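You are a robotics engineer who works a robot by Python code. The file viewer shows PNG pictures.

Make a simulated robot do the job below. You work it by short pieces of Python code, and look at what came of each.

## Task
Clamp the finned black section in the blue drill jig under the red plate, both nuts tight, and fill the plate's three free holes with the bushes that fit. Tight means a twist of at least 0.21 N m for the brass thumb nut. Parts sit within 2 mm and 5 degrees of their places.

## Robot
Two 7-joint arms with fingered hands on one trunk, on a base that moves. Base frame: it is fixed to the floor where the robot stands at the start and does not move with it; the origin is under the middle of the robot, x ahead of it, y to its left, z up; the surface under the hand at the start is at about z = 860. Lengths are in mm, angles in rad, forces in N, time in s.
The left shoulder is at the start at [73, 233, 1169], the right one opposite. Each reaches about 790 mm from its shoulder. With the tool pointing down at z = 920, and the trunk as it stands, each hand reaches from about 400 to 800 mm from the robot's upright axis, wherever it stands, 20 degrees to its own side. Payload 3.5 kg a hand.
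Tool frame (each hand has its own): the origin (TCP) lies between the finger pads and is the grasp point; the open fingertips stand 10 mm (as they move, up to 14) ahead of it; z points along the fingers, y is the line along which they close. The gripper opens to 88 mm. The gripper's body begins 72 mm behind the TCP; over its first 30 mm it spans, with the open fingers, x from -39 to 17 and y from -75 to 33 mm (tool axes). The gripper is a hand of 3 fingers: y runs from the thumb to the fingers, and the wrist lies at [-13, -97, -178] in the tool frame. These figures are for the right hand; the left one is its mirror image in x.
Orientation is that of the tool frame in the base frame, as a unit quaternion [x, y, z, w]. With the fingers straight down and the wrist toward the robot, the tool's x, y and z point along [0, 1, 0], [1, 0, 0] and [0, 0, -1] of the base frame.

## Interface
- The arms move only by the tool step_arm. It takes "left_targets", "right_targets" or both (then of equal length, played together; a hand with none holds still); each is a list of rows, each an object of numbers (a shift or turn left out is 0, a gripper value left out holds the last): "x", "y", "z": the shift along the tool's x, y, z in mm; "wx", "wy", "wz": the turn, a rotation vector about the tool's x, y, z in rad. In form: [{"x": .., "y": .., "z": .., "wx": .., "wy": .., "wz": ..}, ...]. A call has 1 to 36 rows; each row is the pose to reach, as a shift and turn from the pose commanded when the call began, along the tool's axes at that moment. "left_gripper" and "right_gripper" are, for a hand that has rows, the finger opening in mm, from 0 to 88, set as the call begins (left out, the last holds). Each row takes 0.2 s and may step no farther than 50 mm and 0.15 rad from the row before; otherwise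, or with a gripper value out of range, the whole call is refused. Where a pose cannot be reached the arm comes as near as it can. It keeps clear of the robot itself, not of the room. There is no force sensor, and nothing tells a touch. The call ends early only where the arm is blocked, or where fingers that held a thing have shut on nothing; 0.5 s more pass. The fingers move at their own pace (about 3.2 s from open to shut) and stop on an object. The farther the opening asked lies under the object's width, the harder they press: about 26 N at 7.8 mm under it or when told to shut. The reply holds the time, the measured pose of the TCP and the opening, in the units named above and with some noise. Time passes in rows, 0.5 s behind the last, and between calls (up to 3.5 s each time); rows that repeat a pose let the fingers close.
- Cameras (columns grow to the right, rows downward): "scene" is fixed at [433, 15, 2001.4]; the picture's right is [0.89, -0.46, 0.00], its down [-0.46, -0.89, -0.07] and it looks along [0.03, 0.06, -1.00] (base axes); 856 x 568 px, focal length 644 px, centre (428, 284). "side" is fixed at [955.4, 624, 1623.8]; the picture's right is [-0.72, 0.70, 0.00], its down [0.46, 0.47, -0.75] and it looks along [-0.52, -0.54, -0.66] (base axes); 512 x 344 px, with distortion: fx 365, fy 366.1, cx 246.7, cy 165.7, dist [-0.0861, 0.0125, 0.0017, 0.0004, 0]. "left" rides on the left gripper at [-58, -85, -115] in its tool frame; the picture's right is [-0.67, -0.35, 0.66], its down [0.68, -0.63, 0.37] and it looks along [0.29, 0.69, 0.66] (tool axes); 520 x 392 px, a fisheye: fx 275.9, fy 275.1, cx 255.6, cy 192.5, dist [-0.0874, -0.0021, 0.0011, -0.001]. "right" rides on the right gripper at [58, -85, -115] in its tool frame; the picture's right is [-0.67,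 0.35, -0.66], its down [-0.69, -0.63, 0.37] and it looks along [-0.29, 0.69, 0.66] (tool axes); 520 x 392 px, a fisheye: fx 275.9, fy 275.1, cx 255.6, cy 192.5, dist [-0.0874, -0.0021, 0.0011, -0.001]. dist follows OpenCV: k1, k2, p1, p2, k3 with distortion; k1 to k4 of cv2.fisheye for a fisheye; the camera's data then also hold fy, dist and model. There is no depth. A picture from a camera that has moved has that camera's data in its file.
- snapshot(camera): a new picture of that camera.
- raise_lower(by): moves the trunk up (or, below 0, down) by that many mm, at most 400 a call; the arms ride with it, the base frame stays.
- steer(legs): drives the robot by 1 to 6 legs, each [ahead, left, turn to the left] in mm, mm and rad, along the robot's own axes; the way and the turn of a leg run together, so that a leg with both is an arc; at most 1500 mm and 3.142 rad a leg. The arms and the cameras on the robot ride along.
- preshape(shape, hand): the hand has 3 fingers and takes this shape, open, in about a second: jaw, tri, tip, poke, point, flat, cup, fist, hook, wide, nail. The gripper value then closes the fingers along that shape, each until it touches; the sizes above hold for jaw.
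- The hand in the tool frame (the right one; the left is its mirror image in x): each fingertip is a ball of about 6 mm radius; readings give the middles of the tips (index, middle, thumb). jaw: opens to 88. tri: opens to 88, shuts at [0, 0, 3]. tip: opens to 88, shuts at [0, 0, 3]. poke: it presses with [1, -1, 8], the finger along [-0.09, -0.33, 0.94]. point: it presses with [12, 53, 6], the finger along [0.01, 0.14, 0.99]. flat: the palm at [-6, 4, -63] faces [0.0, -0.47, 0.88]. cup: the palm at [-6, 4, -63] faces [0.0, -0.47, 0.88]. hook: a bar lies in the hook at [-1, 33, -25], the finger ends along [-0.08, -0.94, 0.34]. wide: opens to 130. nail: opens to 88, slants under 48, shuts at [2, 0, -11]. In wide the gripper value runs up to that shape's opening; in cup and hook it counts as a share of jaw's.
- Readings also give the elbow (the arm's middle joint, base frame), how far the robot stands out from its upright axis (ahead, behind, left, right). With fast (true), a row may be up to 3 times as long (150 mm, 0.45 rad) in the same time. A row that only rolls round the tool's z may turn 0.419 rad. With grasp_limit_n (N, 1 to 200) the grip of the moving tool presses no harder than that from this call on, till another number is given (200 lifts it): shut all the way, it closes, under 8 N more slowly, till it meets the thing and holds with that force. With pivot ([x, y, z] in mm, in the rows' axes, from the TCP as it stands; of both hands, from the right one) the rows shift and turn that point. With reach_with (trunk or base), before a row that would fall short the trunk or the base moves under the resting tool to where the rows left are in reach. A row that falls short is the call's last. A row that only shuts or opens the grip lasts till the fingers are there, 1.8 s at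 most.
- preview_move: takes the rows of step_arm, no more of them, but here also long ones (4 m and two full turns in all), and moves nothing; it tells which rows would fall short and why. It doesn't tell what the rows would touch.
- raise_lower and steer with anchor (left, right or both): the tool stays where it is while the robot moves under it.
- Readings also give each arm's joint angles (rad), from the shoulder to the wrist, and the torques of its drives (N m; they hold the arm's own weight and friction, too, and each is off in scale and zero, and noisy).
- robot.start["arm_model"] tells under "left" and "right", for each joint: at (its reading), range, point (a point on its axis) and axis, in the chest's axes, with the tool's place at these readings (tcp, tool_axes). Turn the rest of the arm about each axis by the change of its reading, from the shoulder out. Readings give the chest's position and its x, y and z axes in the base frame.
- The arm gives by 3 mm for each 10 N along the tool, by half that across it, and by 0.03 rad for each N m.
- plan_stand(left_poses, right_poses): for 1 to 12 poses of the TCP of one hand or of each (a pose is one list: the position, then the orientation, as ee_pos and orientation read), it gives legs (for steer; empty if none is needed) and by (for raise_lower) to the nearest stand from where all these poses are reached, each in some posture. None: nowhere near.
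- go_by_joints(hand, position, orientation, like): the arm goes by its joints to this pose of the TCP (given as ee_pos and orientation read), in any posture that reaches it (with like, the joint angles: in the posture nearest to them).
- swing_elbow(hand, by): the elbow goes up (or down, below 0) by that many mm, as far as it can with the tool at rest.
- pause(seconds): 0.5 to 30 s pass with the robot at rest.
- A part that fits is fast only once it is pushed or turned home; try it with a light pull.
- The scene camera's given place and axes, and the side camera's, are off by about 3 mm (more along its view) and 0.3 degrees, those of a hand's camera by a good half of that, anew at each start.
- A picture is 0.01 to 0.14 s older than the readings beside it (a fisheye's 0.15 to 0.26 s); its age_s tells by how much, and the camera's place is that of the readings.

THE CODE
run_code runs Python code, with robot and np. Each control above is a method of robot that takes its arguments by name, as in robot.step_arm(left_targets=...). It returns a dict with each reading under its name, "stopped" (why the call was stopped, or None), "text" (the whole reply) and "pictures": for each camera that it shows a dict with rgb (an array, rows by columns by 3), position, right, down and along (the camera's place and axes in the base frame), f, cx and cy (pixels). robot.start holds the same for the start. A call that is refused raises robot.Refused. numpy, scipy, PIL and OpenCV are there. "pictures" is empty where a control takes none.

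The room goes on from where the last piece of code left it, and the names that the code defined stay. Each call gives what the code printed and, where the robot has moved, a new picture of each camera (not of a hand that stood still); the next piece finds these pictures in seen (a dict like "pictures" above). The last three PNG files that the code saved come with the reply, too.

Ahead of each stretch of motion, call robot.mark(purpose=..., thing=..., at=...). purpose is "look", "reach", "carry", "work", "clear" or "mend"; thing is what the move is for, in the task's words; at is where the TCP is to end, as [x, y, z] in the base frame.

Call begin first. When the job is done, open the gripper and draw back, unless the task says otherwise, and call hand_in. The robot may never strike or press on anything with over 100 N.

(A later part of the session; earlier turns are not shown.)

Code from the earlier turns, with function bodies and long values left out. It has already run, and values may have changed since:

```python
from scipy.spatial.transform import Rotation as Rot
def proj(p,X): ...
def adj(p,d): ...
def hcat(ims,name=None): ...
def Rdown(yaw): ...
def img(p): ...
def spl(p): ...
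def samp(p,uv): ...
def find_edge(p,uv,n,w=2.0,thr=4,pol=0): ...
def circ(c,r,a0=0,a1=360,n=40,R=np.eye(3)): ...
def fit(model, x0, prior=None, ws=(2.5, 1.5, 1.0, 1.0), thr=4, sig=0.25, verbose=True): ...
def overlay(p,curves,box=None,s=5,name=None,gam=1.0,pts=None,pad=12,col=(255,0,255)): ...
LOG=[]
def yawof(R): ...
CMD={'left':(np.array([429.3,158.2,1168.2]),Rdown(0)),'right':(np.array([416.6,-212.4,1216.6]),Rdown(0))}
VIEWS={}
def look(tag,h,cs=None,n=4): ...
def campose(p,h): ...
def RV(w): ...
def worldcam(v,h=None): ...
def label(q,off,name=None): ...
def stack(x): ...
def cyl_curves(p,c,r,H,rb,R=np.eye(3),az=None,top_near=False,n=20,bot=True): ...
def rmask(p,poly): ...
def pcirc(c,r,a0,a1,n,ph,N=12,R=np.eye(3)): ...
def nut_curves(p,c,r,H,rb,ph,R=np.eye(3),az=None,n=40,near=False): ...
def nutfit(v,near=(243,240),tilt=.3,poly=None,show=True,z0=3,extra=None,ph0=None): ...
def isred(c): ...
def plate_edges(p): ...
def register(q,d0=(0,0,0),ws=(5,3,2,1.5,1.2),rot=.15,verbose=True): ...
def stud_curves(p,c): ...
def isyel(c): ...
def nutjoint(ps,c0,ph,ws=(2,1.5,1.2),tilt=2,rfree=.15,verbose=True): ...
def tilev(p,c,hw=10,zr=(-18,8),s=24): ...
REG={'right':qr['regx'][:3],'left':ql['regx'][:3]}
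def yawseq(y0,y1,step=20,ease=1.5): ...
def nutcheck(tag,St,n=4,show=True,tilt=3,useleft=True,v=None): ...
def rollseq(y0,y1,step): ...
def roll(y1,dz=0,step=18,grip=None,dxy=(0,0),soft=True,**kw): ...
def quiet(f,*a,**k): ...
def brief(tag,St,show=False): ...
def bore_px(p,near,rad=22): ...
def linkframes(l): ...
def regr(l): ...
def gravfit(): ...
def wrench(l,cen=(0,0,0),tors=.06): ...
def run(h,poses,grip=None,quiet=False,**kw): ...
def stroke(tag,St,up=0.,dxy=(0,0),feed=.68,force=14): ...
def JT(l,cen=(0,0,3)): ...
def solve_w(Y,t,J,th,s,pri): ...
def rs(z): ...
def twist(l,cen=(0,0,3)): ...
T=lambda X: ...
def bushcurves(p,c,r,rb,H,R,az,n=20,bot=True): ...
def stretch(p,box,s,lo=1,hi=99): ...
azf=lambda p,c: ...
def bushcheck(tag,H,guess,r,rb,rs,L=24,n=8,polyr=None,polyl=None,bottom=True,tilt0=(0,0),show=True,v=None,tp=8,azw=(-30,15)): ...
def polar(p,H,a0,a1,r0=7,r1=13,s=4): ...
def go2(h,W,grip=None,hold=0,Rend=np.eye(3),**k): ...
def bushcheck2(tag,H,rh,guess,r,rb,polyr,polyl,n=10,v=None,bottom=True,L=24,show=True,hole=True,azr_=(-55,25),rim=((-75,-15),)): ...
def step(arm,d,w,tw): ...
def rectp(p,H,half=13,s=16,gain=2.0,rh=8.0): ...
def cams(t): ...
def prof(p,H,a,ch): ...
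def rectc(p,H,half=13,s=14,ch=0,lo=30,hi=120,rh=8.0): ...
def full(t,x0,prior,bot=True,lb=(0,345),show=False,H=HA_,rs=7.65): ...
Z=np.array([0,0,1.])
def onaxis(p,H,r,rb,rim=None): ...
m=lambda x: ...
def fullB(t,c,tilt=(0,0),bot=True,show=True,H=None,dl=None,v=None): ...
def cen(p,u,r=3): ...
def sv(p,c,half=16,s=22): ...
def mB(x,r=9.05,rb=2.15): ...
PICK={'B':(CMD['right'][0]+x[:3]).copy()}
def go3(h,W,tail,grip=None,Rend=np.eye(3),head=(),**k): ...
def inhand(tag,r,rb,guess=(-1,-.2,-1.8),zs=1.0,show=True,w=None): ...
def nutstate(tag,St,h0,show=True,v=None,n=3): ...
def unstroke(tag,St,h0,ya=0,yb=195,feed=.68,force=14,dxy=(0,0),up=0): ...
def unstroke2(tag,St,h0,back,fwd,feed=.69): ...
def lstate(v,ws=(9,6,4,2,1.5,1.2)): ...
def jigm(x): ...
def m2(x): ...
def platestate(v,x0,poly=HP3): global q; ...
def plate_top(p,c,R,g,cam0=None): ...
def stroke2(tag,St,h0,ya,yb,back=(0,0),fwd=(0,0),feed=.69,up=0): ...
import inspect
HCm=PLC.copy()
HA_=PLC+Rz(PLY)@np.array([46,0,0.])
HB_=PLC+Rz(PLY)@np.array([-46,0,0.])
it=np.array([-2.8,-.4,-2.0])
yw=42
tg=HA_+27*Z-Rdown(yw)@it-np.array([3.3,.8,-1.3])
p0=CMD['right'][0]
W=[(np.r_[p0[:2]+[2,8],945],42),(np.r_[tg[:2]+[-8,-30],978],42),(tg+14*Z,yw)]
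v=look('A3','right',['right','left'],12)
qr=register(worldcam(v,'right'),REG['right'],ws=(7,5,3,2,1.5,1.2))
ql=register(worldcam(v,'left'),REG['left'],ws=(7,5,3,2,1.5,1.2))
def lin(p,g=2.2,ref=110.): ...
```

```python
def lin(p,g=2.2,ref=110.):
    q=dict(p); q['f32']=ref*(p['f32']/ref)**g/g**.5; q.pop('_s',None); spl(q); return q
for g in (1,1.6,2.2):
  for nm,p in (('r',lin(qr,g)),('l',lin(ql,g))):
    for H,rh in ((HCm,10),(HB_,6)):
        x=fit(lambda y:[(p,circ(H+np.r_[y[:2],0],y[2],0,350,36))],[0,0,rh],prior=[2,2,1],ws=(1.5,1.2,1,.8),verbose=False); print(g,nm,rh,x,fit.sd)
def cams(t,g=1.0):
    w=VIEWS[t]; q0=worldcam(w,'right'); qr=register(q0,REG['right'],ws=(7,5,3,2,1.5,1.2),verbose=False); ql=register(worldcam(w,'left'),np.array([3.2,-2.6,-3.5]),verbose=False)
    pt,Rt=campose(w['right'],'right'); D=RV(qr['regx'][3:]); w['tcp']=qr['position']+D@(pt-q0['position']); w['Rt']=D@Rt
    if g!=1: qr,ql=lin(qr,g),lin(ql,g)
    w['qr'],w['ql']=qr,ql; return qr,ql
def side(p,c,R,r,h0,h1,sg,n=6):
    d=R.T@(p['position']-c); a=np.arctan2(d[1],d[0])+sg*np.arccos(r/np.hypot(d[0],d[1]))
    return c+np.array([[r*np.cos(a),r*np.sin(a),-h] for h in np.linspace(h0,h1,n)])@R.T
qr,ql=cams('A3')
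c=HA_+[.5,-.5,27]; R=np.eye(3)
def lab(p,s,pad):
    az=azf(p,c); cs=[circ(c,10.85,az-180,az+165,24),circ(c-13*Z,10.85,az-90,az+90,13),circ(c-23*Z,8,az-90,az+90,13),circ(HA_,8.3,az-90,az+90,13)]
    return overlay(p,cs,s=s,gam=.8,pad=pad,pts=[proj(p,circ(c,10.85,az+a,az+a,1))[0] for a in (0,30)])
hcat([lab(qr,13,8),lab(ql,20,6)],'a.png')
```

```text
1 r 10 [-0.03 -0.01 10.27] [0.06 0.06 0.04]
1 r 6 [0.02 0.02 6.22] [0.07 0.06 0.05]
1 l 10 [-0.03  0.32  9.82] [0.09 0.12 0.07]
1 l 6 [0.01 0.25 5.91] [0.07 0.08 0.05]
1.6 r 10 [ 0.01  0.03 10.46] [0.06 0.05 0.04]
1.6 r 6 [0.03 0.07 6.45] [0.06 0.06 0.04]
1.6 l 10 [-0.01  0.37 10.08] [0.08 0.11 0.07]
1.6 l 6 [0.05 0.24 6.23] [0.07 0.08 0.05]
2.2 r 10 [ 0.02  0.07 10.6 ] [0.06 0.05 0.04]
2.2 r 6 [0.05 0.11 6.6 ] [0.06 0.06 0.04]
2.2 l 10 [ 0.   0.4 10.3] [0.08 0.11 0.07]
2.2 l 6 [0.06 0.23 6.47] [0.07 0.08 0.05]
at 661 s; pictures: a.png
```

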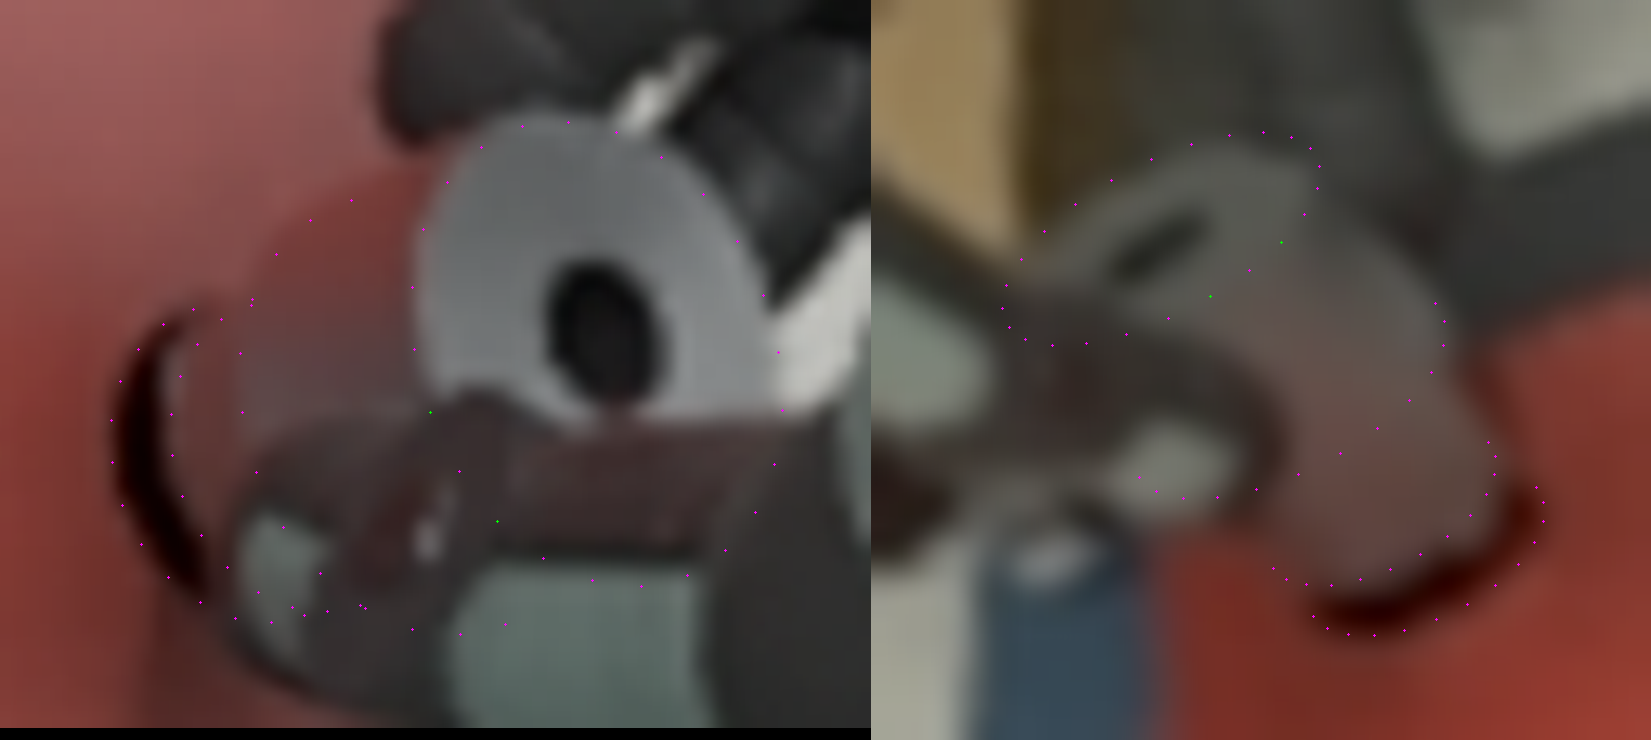

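```python
def fullG(t,H,r,rb,rs,c,tilt=(0,0),bot=True,show=True,g=1.4,L=24.,dl=(0,.35),rt=None,s=(13,20),A=None):
    w=VIEWS[t]; qr,ql=cams(t); ql=adj(ql,np.r_[-np.array(dl),0,0,0,0]); q0r,q0l=qr,ql; qr,ql=lin(qr,g),lin(ql,g)
    c0=H+np.array(c); azr,azl=azf(qr,c0),azf(ql,c0); rt=rt or rs-.6
    A={**dict(bore=(130,410),near=(-60,20),far=(-205,-100),hb=(-88,-45),lfar=(140,255),lbot=(-70,70),rbot=(-50,25),shank=(-1,1)),**(A or {})}
    def m(x):
        R=RV([x[3],x[4],0]); c=H+x[:3]; r_,rb_,L_,rt_=x[5:9]; b=c-L_*R[:,2]; hb=c-13*R[:,2]
        a=lambda az,k:(az+A[k][0],az+A[k][1])
        o=[(qr,circ(c,rb_,*a(azr,'bore'),14,R)),(qr,circ(c,r_,*a(azr,'near'),12,R)),(qr,circ(c,r_,*a(azr,'far'),14,R)),(qr,circ(hb,r_,*a(azr,'hb'),8,R)),(ql,circ(c,r_,*a(azl,'lfar'),10,R)),(ql,side(ql,c,R,r_,5,12,1,4))]
        if rb>3: o+=[(ql,circ(c,rb_,0,330,12,R))]
        if bot: o+=[(ql,circ(b,rt_,*a(azl,'lbot'),10,R)),(qr,circ(b,rt_,*a(azr,'rbot'),12,R))]
        o+=[(ql,side(ql,c,R,x[9],17,21,sg,4)) for sg in A['shank']]
        return o
    x=fit(m,np.r_[c,tilt,r,rb,L,rt,rs],prior=[3,3,3,5,5,.3,.3,.5,.5,.2],thr=1.2,ws=(2,1.5,1.2,1,.8),verbose=False); R=RV([x[3],x[4],0])
    print(t,x,'bottom',x[:3]-23*R[:,2],'sd',fit.sd[:5],'\n in tool',w['Rt'].T@(H+x[:3]-w['tcp']),'tcp-cmd',w['tcp']-w['cmd'][0])
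    w.update(x=x,top=H+x[:3],bot=H+x[:3]-23*R[:,2])
    if show: hcat([overlay(p0,[X for p2,X in m(x) if p2 is p]+[circ(H,rs+.3,n=20),circ(H+x[:3],.1,n=2)],s=s_,gam=.8,pad=pad) for p,p0,s_,pad in ((qr,q0r,s[0],8),(ql,q0l,s[1],6))],'a.png')
    return w
for g in (1,2,1.4): w=fullG('A3',HA_,10.85,3.6,8,(.5,-.2,26.5),g=g)
```

```text
A3 [ 0.83  0.17 26.97  0.05  1.75 10.94  3.63 23.21  8.01  8.39] bottom [0.13 0.19 3.98] sd [0.11 0.08 0.11 0.4  0.37] 
 in tool [-3.57 -0.52 -1.93] tcp-cmd [ 3.7   1.62 -1.26]
A3 [ 1.02  0.1  26.8   0.41  2.11 10.93  3.95 22.44  8.26  8.36] bottom [0.17 0.26 3.81] sd [0.12 0.09 0.11 0.41 0.4 ] 
 in tool [-3.75 -0.43 -1.76] tcp-cmd [ 3.7   1.62 -1.26]
A3 [ 0.92  0.13 26.9   0.26  1.83 10.95  3.79 22.78  8.19  8.38] bottom [0.19 0.24 3.91] sd [0.12 0.08 0.11 0.4  0.38] 
 in tool [-3.66 -0.48 -1.86] tcp-cmd [ 3.7   1.62 -1.26]
at 661 s; pictures: a.png
```

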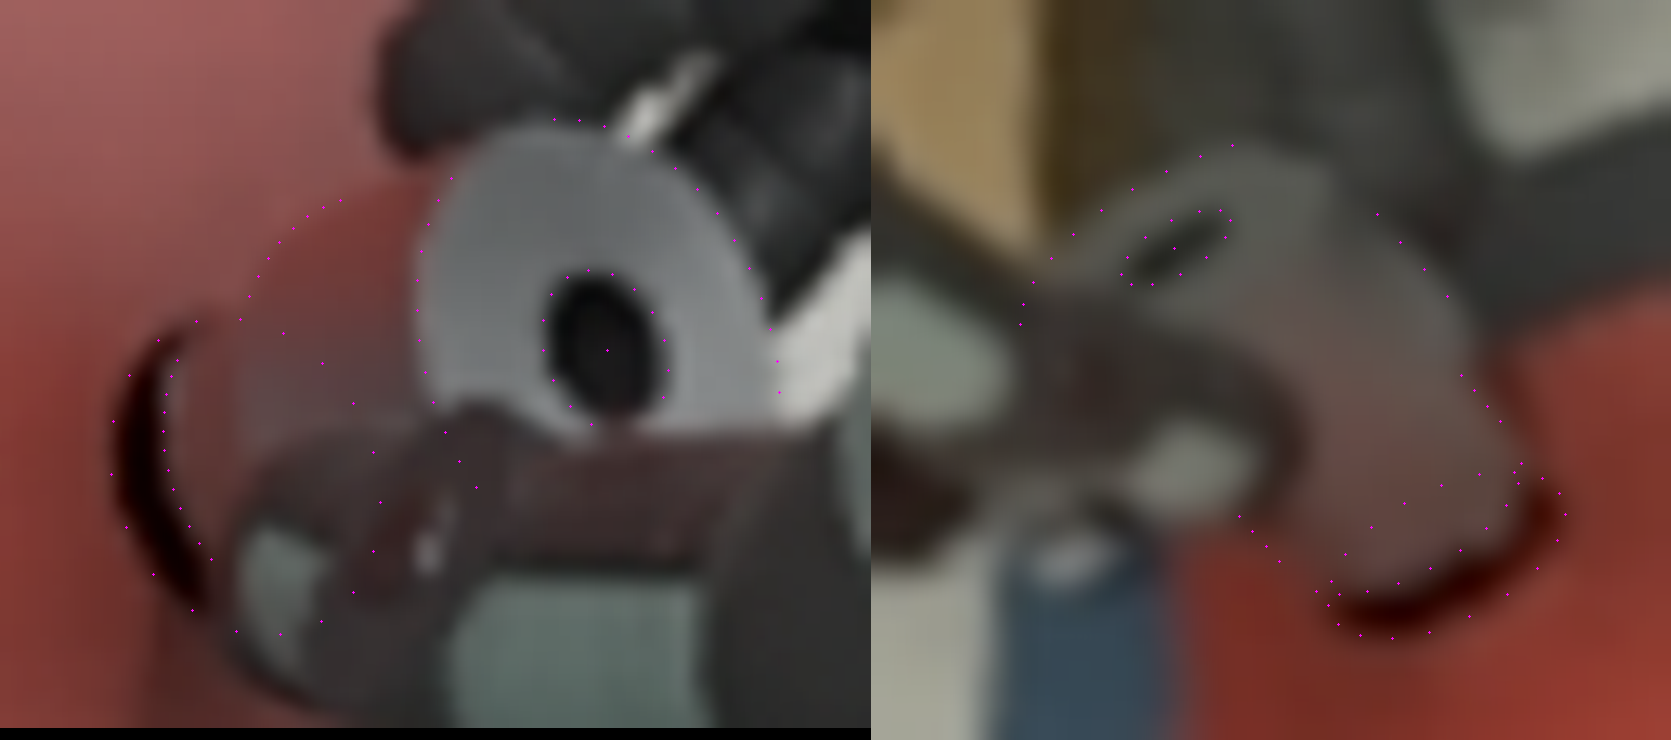

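```python
p0,R0=CMD['right']
d=np.array([-.15,-.2,0])
run('right',[(p0+d*.7-2.5*Z,R0),(p0+d-4.5*Z,R0),(p0+d-6.2*Z,R0)])
print(twist(LOG[-1]))
look('A4','right',['right','left'],10)
w=fullG('A4',HA_,10.85,3.6,8,(.7,0,21.7),tilt=(0,1.8),bot=False,A=dict(shank=()))
```

```text
t=661.9 right pos [379.1 130.1 943. ] yaw 41.8 err [ 0.5   2.69 -0.8 ] rot [ 0.3   0.12 -0.16] open 13.7 stopped None
   q [ 1.11  0.69 -1.34  2.1   0.99 -1.33  1.41] tq [14.78  3.28  3.92  2.24 -0.43 -0.02  0.1 ] tips [[4.8, 9.6, 3.2], [-9.1, 12.2, 4.3], [-0.8, -14.5, 2.1]]
(array([-0.1 ,  0.79,  0.36, -0.  , -0.01,  0.01]), np.float64(0.048), 2.0)
A4 [ 1.17 -0.33 20.32 -1.11  0.36 10.72  3.72 24.    7.4   8.  ] bottom [ 1.03 -0.78 -2.68] sd [0.12 0.08 0.11 0.54 0.55] 
 in tool [-3.56 -0.55 -2.02] tcp-cmd [ 4.21  1.33 -1.8 ]
at 662 s; pictures: scene, right, side, a.png
```

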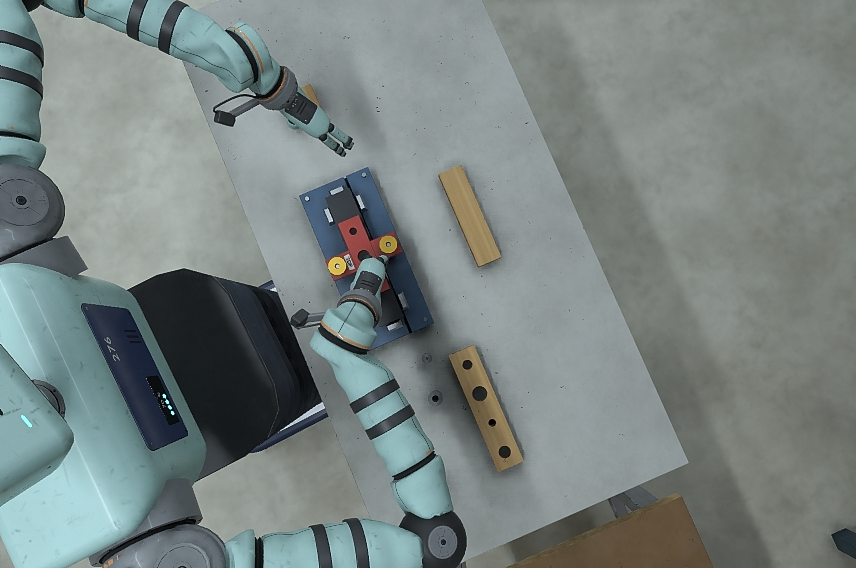

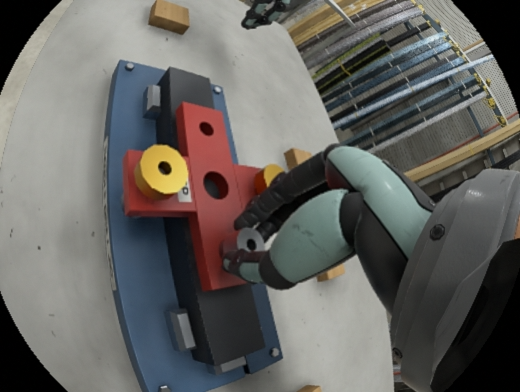

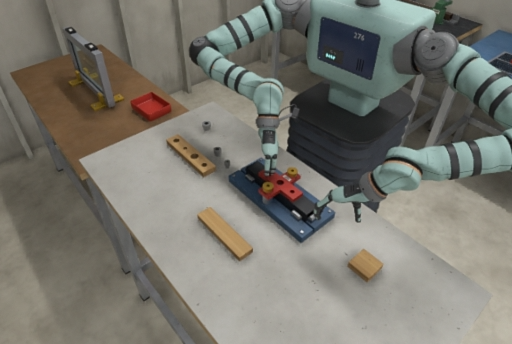

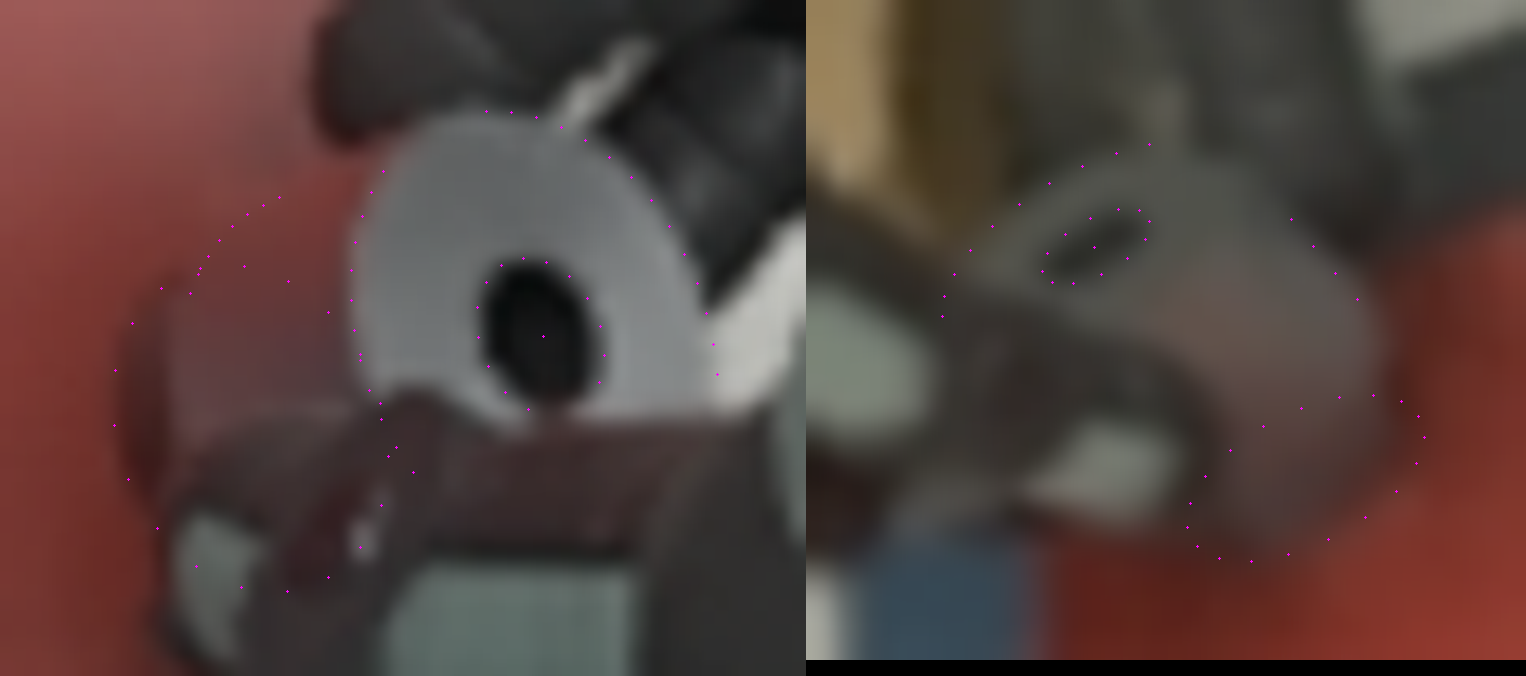

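```python
p0,R0=CMD['right']
d=np.array([-1.1,.3,0])
run('right',[(p0+d*.5-2.5*Z,R0),(p0+d*.9-5.5*Z,R0),(p0+d-7.6*Z,R0)])
print(twist(LOG[-1]))
look('A5','right',['right','left'],8)
w=fullG('A5',HA_,10.85,3.6,8,(.3,0,13.4),tilt=(0,0),bot=False,A=dict(shank=()))
```

```text
t=662.6 right pos [377.9 130.3 937.1] yaw 41.8 err [0.4  2.59 0.9 ] rot [ 0.41  0.07 -0.16] open 13.7 stopped None
   q [ 1.1   0.69 -1.35  2.1   0.96 -1.32  1.4 ] tq [13.54  3.21  3.09  2.29 -0.13 -0.04  0.1 ] tips [[4.8, 9.6, 3.2], [-9.1, 12.2, 4.3], [-0.8, -14.5, 2.1]]
(array([ 0.22,  0.01,  2.49, -0.01, -0.01,  0.03]), np.float64(0.048), 2.2)
A5 [ 0.51  0.26 14.83  0.47  1.38 10.92  3.75 24.    7.4   8.  ] bottom [-0.04  0.45 -8.16] sd [0.13 0.09 0.12 0.51 0.51] 
 in tool [-3.67 -0.36 -1.78] tcp-cmd [4.44 1.57 0.56]
at 663 s; pictures: scene, right, side, a.png
```

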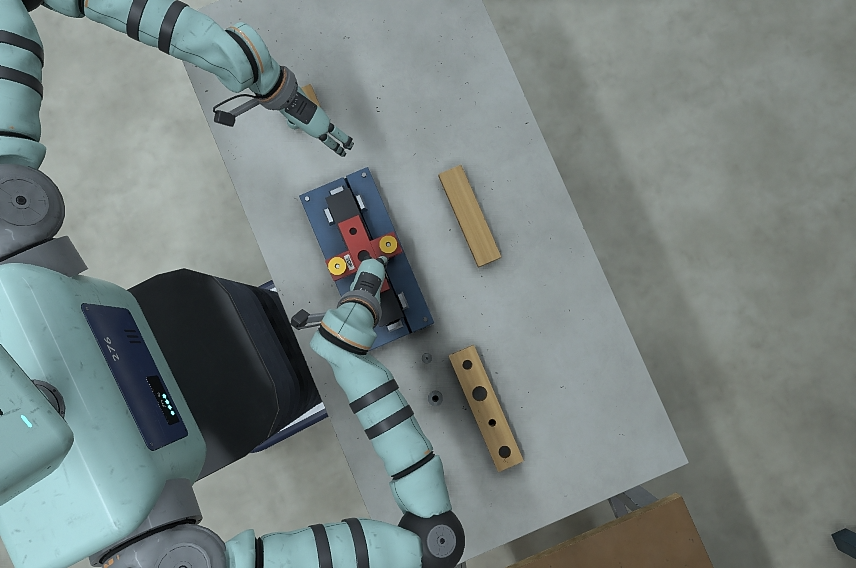

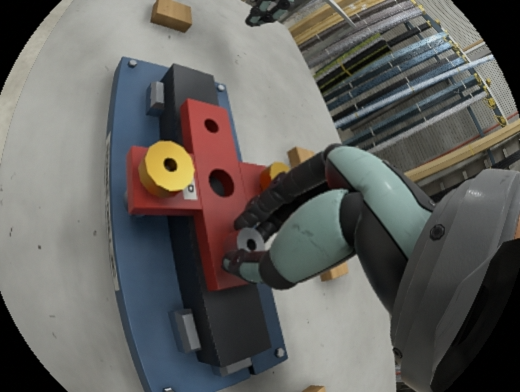

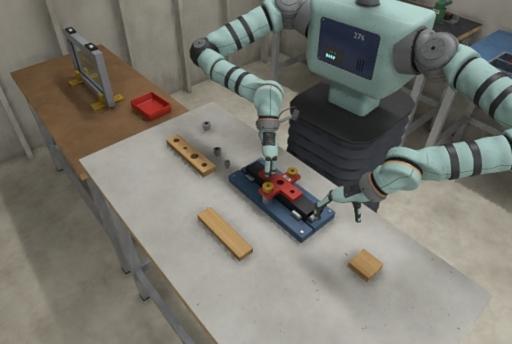

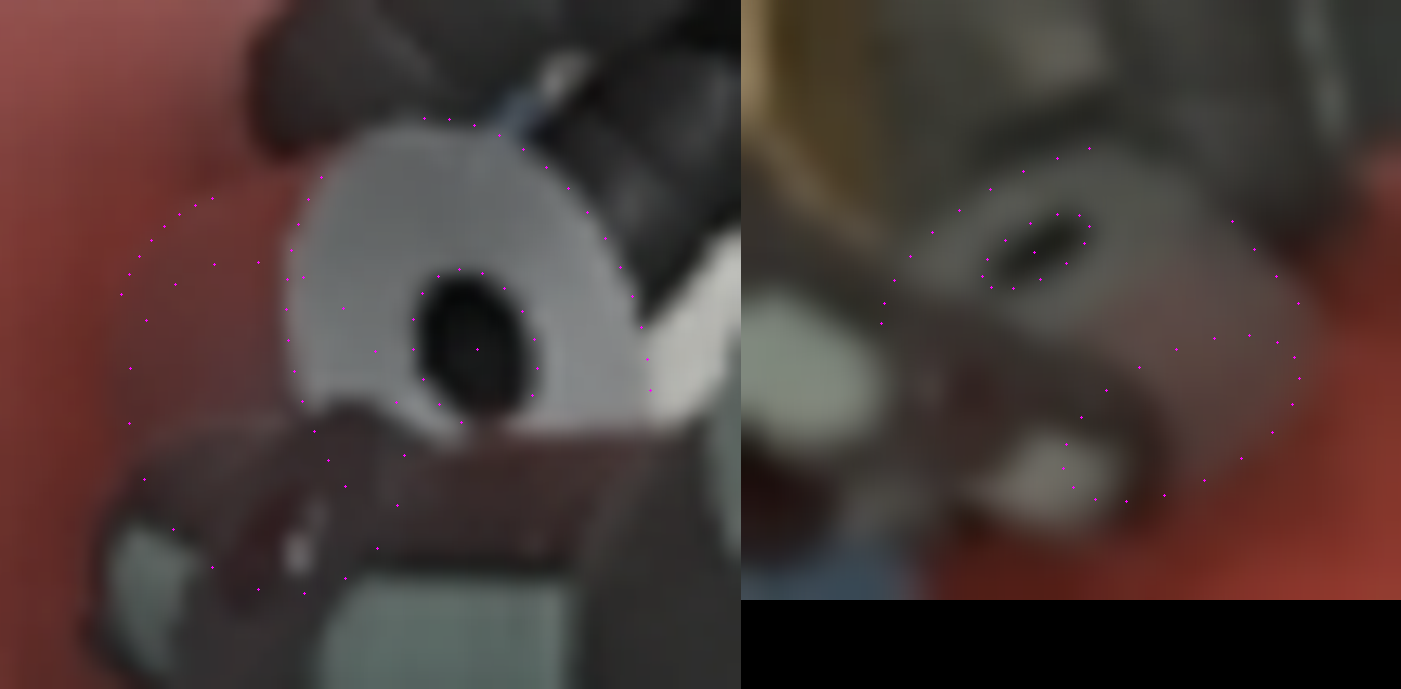

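```python
robot.mark(purpose='clear',thing='bush for the right hole',at=[float(a) for a in CMD['right'][0]+36*Z])
run('right',[CMD['right']],grip=36)
print(twist(LOG[-1]))
look('A6','right',['right','left'],8)
w=fullG('A6',HA_,10.85,3.6,8,(0,0,13.4),tilt=(0,0),bot=False,A=dict(shank=()))
print(onaxis(w['qr'],HA_,10.85,3.6),onaxis(w['ql'],HA_,10.85,3.6))
```

```text
t=664.1 right pos [377.5 130.4 935. ] yaw 41.8 err [ 0.    2.69 -1.2 ] rot [ 0.41  0.07 -0.16] open 36.7 stopped None
   q [ 1.1   0.69 -1.35  2.1   0.96 -1.32  1.4 ] tq [15.25  3.52  3.59  2.23 -0.29  0.03  0.06] tips [[5.2, 23.9, 3.3], [-8.7, 24.4, 3.3], [-0.1, -25.3, 1.8]]
(array([ 0.09,  0.47,  0.95,  0.  ,  0.  , -0.05]), np.float64(0.048), 0.5)
A6 [-0.64 -0.27 13.45 -0.85 -0.03 10.95  3.71 24.    7.4   8.  ] bottom [-0.63 -0.62 -9.55] sd [0.12 0.07 0.11 0.45 0.49] 
 in tool [-3.35 -0.86 -3.3 ] tcp-cmd [ 3.87  1.14 -2.34]
[12.72  0.21  3.58 10.85] [13.47  0.34  3.63 10.85]
at 664 s; pictures: scene, right, side, a.png
```

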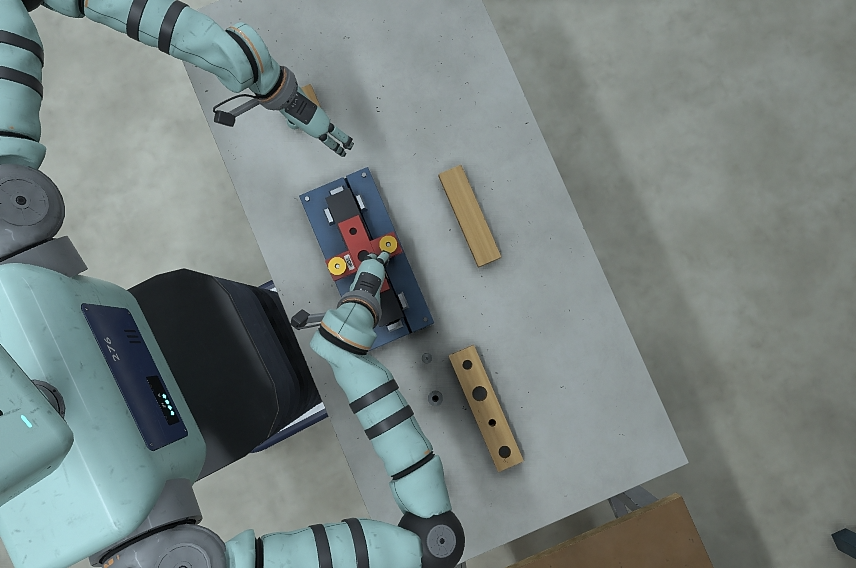

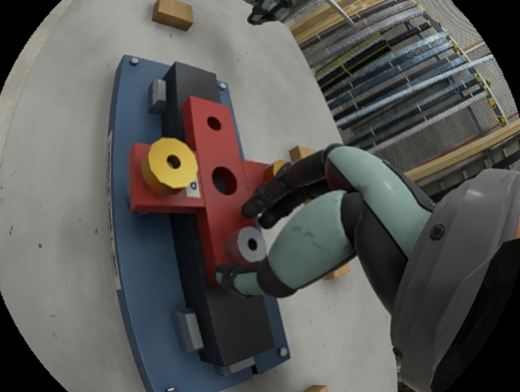

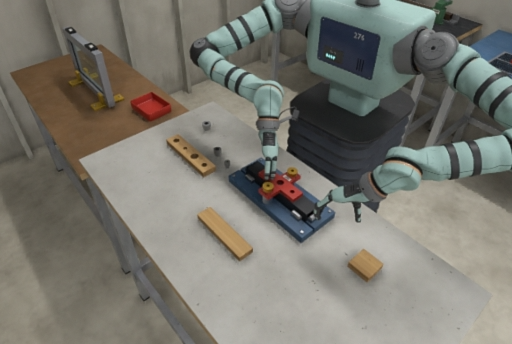

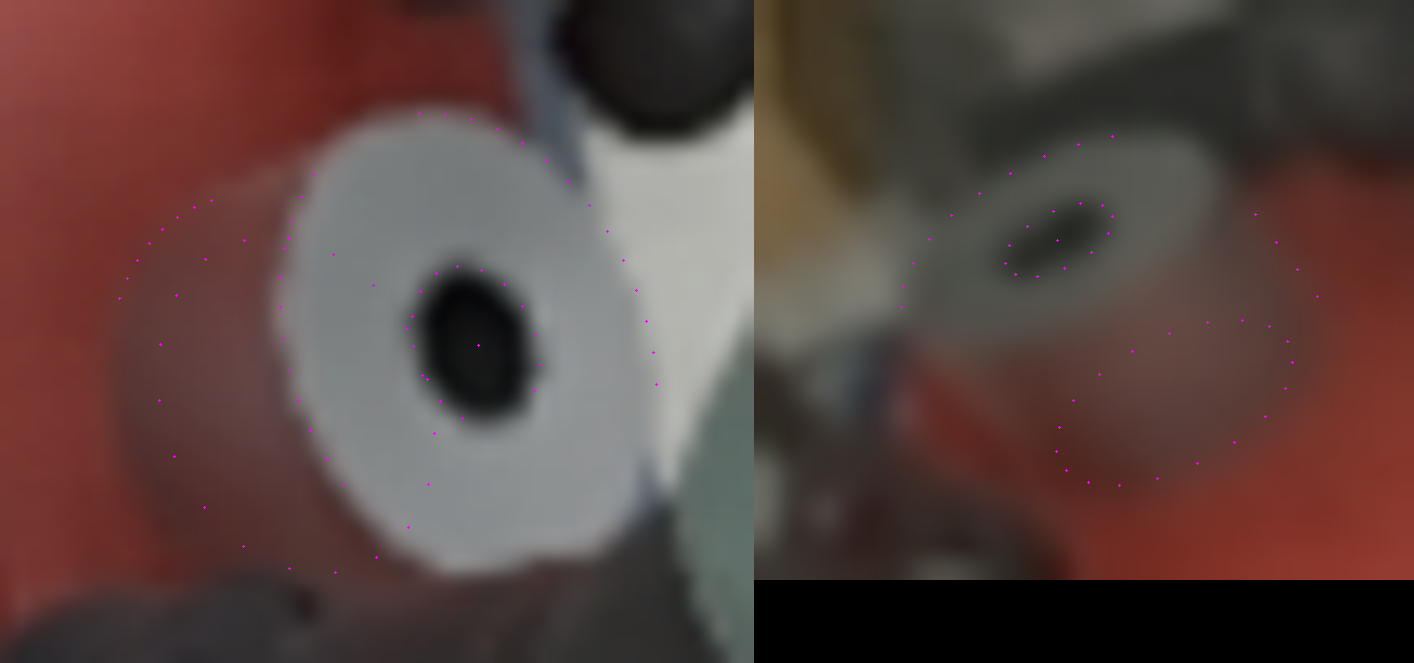

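```python
tg=PICK['C']-Rdown(44)@np.array([-.8,-.6,-1.4]); print(tg)
robot.mark(purpose='reach',thing='bush for the middle hole',at=[float(a) for a in tg])
p0=CMD['right'][0]
W=[(p0+[0,0,40],42),(np.r_[tg[:2]+[0,25],965],44),(np.r_[tg[:2],930],44),(tg+14*Z,44)]
go3('right',W,[-6*Z,-11*Z,-14*Z,-14*Z],grip=41,head=[6*Z,16*Z])
w=inhand('C1',13,5.7)
```

```text
[379.36 -97.96 883.91]
t=667.7 right pos [379.9 -96.6 881.2] yaw 43.8 err [ 0.54  1.36 -2.71] rot [ 0.21 -0.09 -0.16] open 40.2 stopped None
   q [ 0.78  1.33 -1.32  2.11  0.91 -0.6   0.7 ] tq [10.78  9.25  3.23  2.01 -0.14  0.2   0.12] tips [[5.7, 26.5, 2.8], [-9.8, 26.0, 2.8], [-0.5, -26.9, 1.8]]
C1 in tool [-1.13 -0.88 -0.83] rel [ 0.15 -1.42  0.83]
at 668 s; pictures: scene, right, side, a.png
```

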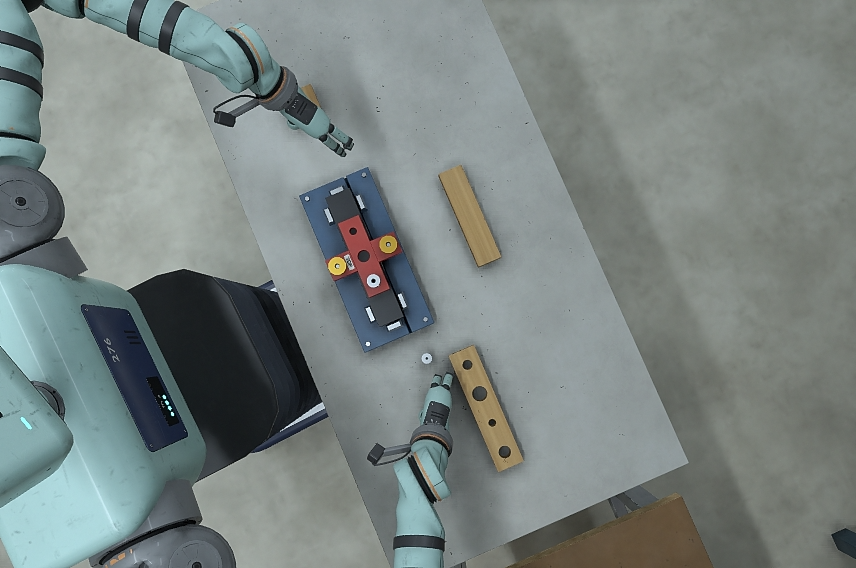

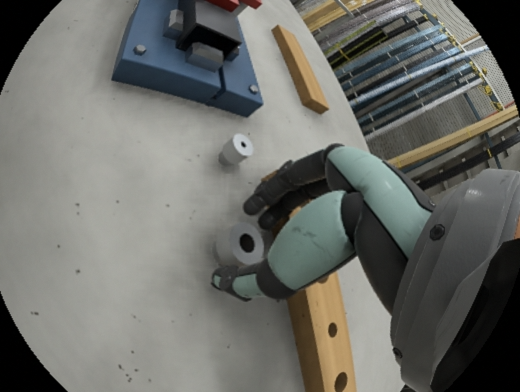

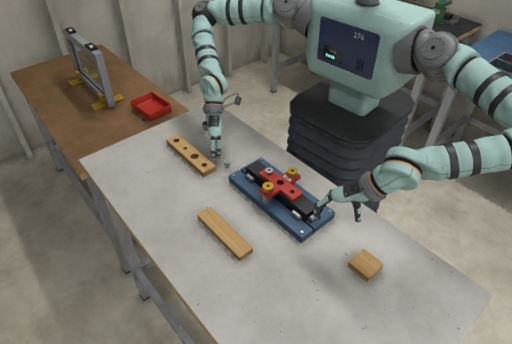

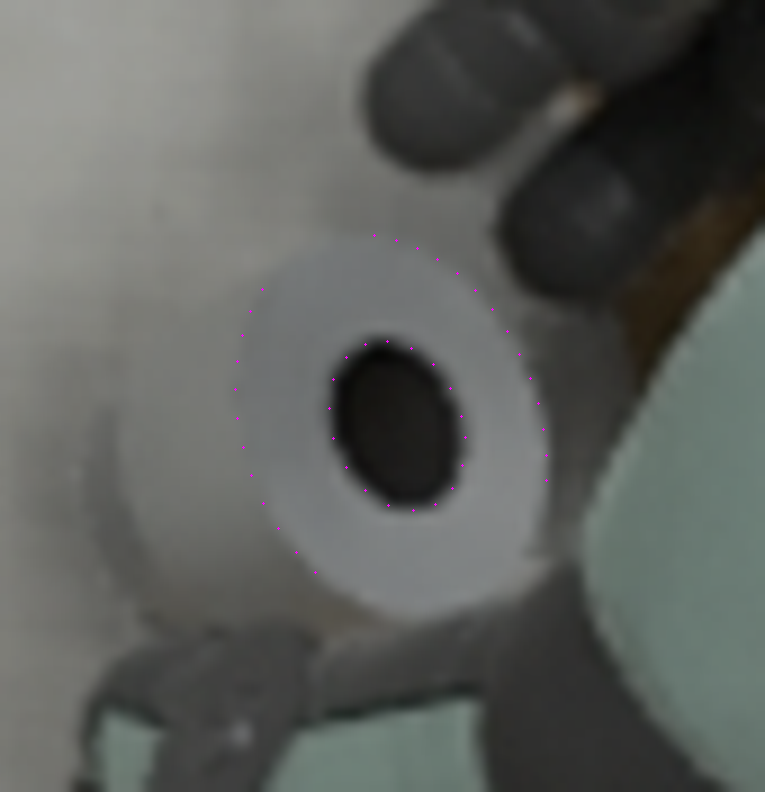

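```python
run('right',[CMD['right']],grip=0,grasp_limit_n=9)
w=inhand('C2',13,5.7,guess=(-1.5,-.3,-1.3),zs=.5)
print(twist(LOG[-1]))
for t in ['c3','c4','c5','c6','c7','c8','c9']:
    v=VIEWS[t]; print(t,v['cmd'][0],np.degrees(Rot.from_matrix(v['cmd'][1]@Rdown(yawof(v['cmd'][1])).T).as_rotvec()),round(yawof(v['cmd'][1])),v.get('x'),v.get('intool'),v['S'].get('right_opening'))
```

```text
t=669.5 right pos [379.8 -96.4 881.3] yaw 43.8 err [ 0.44  1.56 -2.61] rot [ 0.21 -0.09 -0.16] open 17.7 stopped None
   q [ 0.78  1.33 -1.32  2.11  0.92 -0.6   0.7 ] tq [11.67  9.65  3.51  2.13 -0.07  0.28  0.06] tips [[5.1, 13.9, 3.2], [-9.0, 15.9, 2.4], [0.1, -16.3, 1.7]]
C2 in tool [-3.25  2.09 -0.61] rel [ 3.76 -0.89  0.61]
(array([ 0.01, -0.07, -0.56,  0.  ,  0.  , -0.05]), np.float64(0.05), 0.8)
c3 [379.25 175.12 953.  ] [ 0.  0. -0.] 48 None None 15.9
c4 [379.73 172.43 947.38] [-1.2  -1.8  -0.01] 48 [385.66 170.23 949.72   0.3    0.28   9.17  23.58] [-4.17 -1.05 -4.12] 15.9
c5 [379.73 173.73 941.38] [-1.2  -1.8  -0.01] 48 [385.32 172.27 946.17  -1.97  -1.65   9.1   23.6 ] [-3.45 -1.12 -5.  ] 16.3
c6 [378.83 173.73 939.38] [-1.2  -1.8  -0.01] 48 [383.79 172.07 944.92  -1.13  -6.76   9.1   23.6 ] [-2.98 -1.57 -5.11] 16.8
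c7 [379.65 173.65 942.39] [-0.9   1.7  -0.01] 48 [386.05 170.71 945.11   2.8    1.15   9.1   23.6 ] [-4.52 -1.59 -4.54] 17.4
c8 [379.35 174.45 938.39] [-0.9   1.7  -0.01] 48 [386.06 171.95 941.21  -0.36   0.62   9.1   23.6 ] [-4.08 -1.47 -4.79] 16.5
c9 [379.25 174.45 934.59] [-0.9   1.7  -0.01] 48 [385.47 171.57 936.97   0.64   0.1    9.1   23.6 ] [-4.48 -1.66 -3.37] 38.7
at 670 s; pictures: scene, right, side, a.png
```

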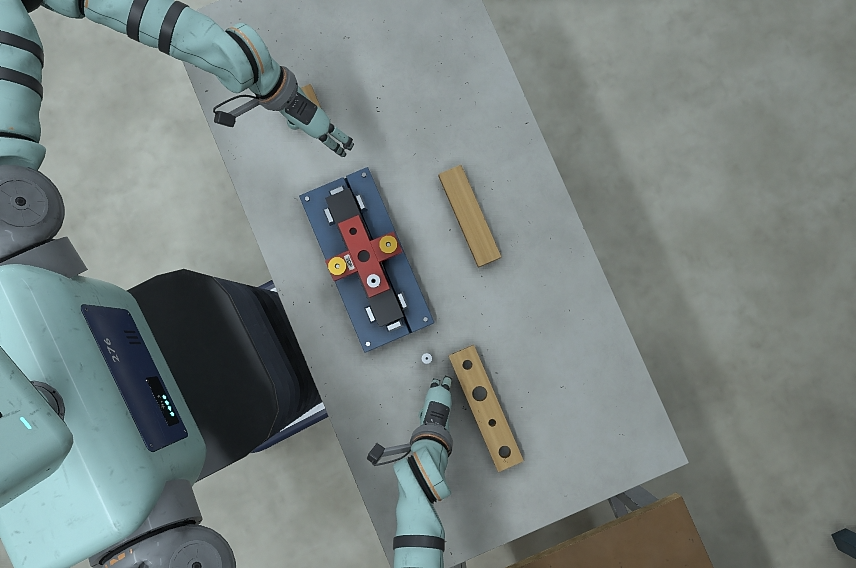

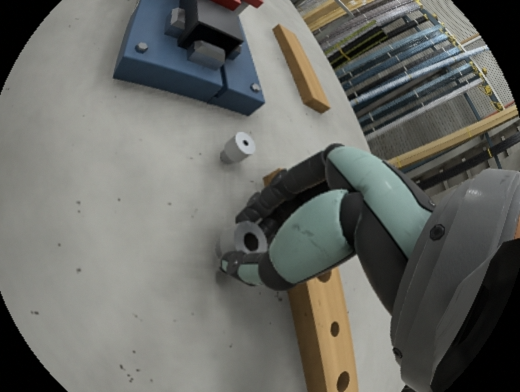

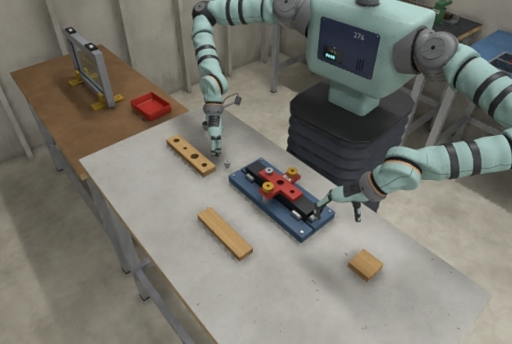

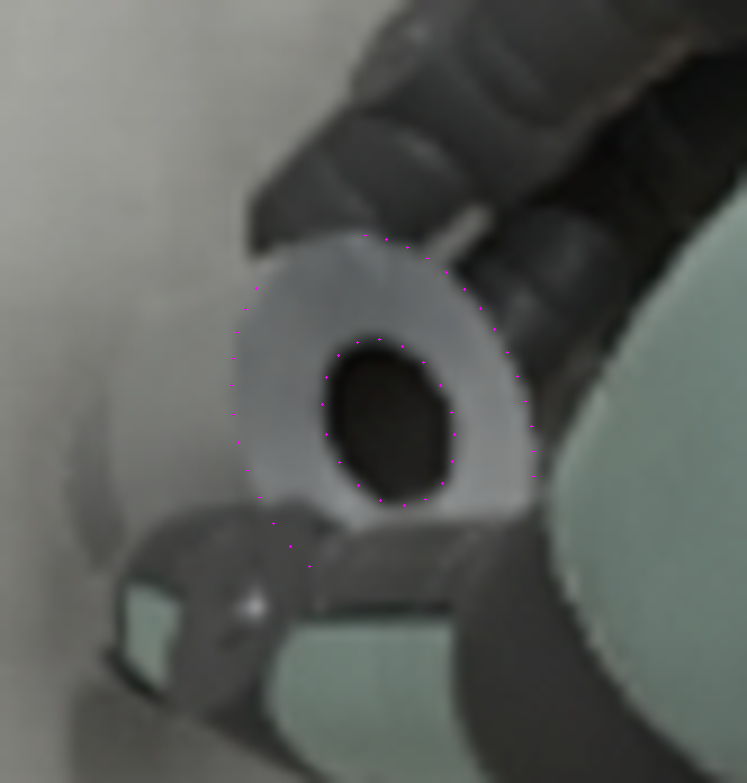

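```python
it=np.array([-3.,1.0,-1.4]); yw=46
tg=HCm+28.5*Z-Rdown(yw)@it-np.array([3.7,1.6,-1.4]); print(tg)
robot.mark(purpose='carry',thing='bush for the middle hole',at=[float(a) for a in tg-15*Z])
p0=CMD['right'][0]
W=[(np.r_[p0[:2]+[0,10],945],44),(np.r_[tg[:2]+[0,-110],982],45),(np.r_[tg[:2]+[0,-12],982],46),(tg+14*Z,yw)]
go3('right',W,[-7*Z,-12*Z,-14*Z,-14*Z],head=[5*Z,14*Z])
v=look('C3','right',['right','left'],12)
w=inhand('C3',13,5.7,guess=it,w=v,show=False)
qr,ql=cams('C3'); c=v['tcp']+v['Rt']@v['it']; print(c-HCm)
hcat([overlay(p,[circ(HCm,10.3,n=24),circ(c,13,n=24),circ(c,5.7,n=16),circ(c-23*Z,10,azf(p,c)-90,azf(p,c)+90,13)],s=s_,gam=.8,pad=pad) for p,s_,pad in ((qr,11,10),(ql,14,6))],'a.png')
print(twist(LOG[-1]))
```

```text
[380.08 171.73 952.2 ]
t=673.3 right pos [381.1 175.2 950.7] yaw 46.0 err [ 1.02  3.47 -1.5 ] rot [-0.02 -0.36 -0.05] open 17.8 stopped None
   q [ 1.18  0.57 -1.35  2.01  1.03 -1.33  1.36] tq [15.97  2.48  4.17  2.29 -0.38  0.12  0.11] tips [[6.8, 13.7, 2.8], [-9.0, 15.9, 2.4], [0.1, -16.3, 1.7]]
C3 in tool [-2.6   0.75 -1.54] rel [ 2.38 -1.26  1.55]
[-0.12  0.35 27.91]
(array([ 0.31,  0.65, -0.26, -0.  , -0.01, -0.01]), np.float64(0.048), 1.1)
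at 673 s; pictures: scene, right, side, a.png
```

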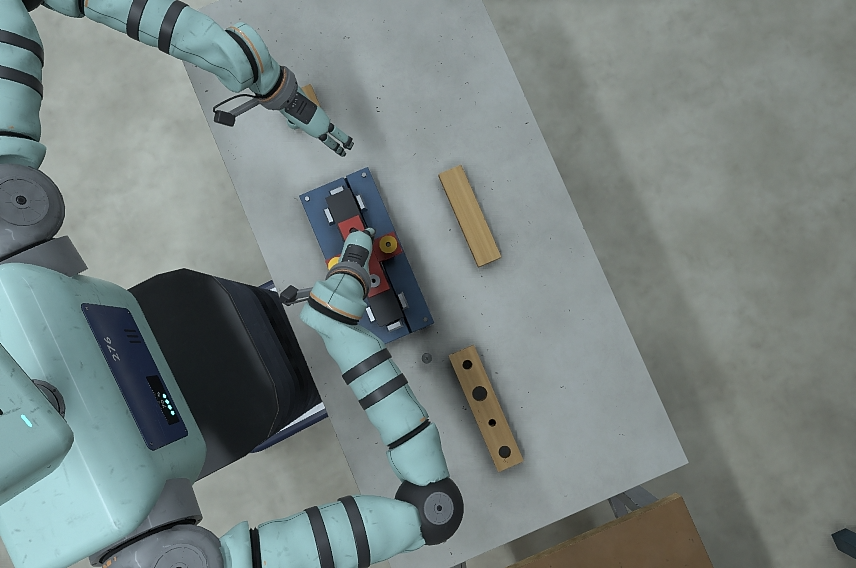

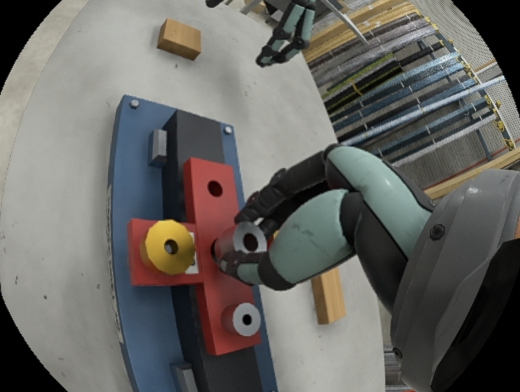

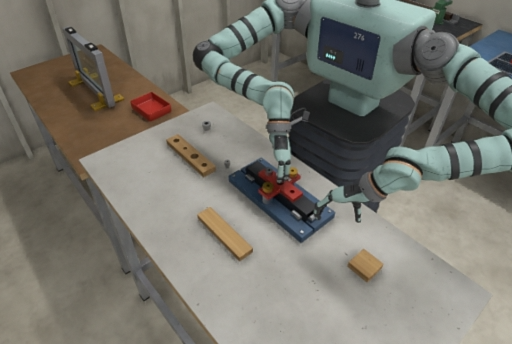

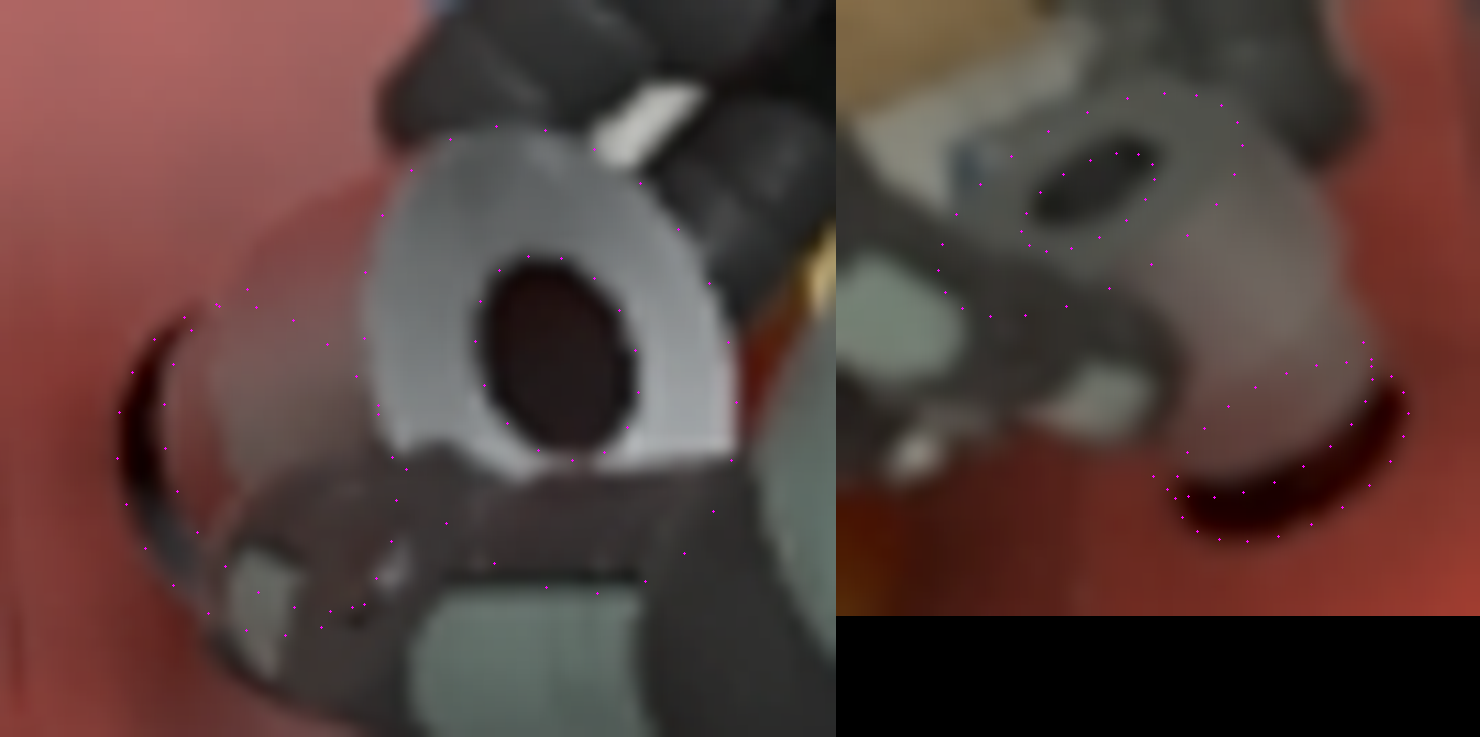

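```python
for nm,p in (('r',lin(qr,1.4)),('l',lin(ql,1.4))):
    x=fit(lambda y:[(p,circ(HB_+np.r_[y[:2],0],y[2],0,350,36))],[0,0,6.2],prior=[2,2,1],ws=(1.5,1.2,1,.8),verbose=False); print(nm,'B',x,fit.sd)
    az=azf(p,HCm); rr=10.4 if nm=='r' else 10.0
    x=fit(lambda y:[(p,circ(HCm+np.r_[y[:2],0],rr,az-(60 if nm=='r' else 80),az+(40 if nm=='r' else 80),24))],[0,0],prior=[2,2],ws=(1.2,1,.8),verbose=False); print(nm,'C',x,fit.sd)
for g in (1,2,1.4): w=fullG('C3',HCm,13,5.7,10,(-.5,0,28.6),g=g,L=23,rt=10,s=(11,16))
```

```text
r B [0.01 0.03 6.43] [0.06 0.05 0.04]
r C [ 0.03 -0.1 ] [0.06 0.11]
l B [0.05 0.12 6.17] [0.08 0.09 0.06]
l C [0.08 0.45] [0.12 0.12]
C3 [-1.5  -0.03 29.33  0.05  0.41 12.97  5.65 23.03  9.95 10.12] bottom [-1.66 -0.02  6.33] sd [0.12 0.07 0.11 0.38 0.36] 
 in tool [-1.87 -0.47 -2.96] tcp-cmd [ 4.04  1.83 -2.14]
C3 [-1.51 -0.01 29.28  0.49  0.57 12.83  5.94 22.45  9.97  9.97] bottom [-1.74  0.19  6.28] sd [0.12 0.07 0.11 0.39 0.36] 
 in tool [-1.85 -0.47 -2.91] tcp-cmd [ 4.04  1.83 -2.14]
C3 [-1.51 -0.02 29.31  0.13  0.51 12.91  5.79 22.75  9.96 10.02] bottom [-1.72  0.03  6.31] sd [0.12 0.07 0.11 0.39 0.36] 
 in tool [-1.85 -0.47 -2.94] tcp-cmd [ 4.04  1.83 -2.14]
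at 673 s; pictures: a.png
```

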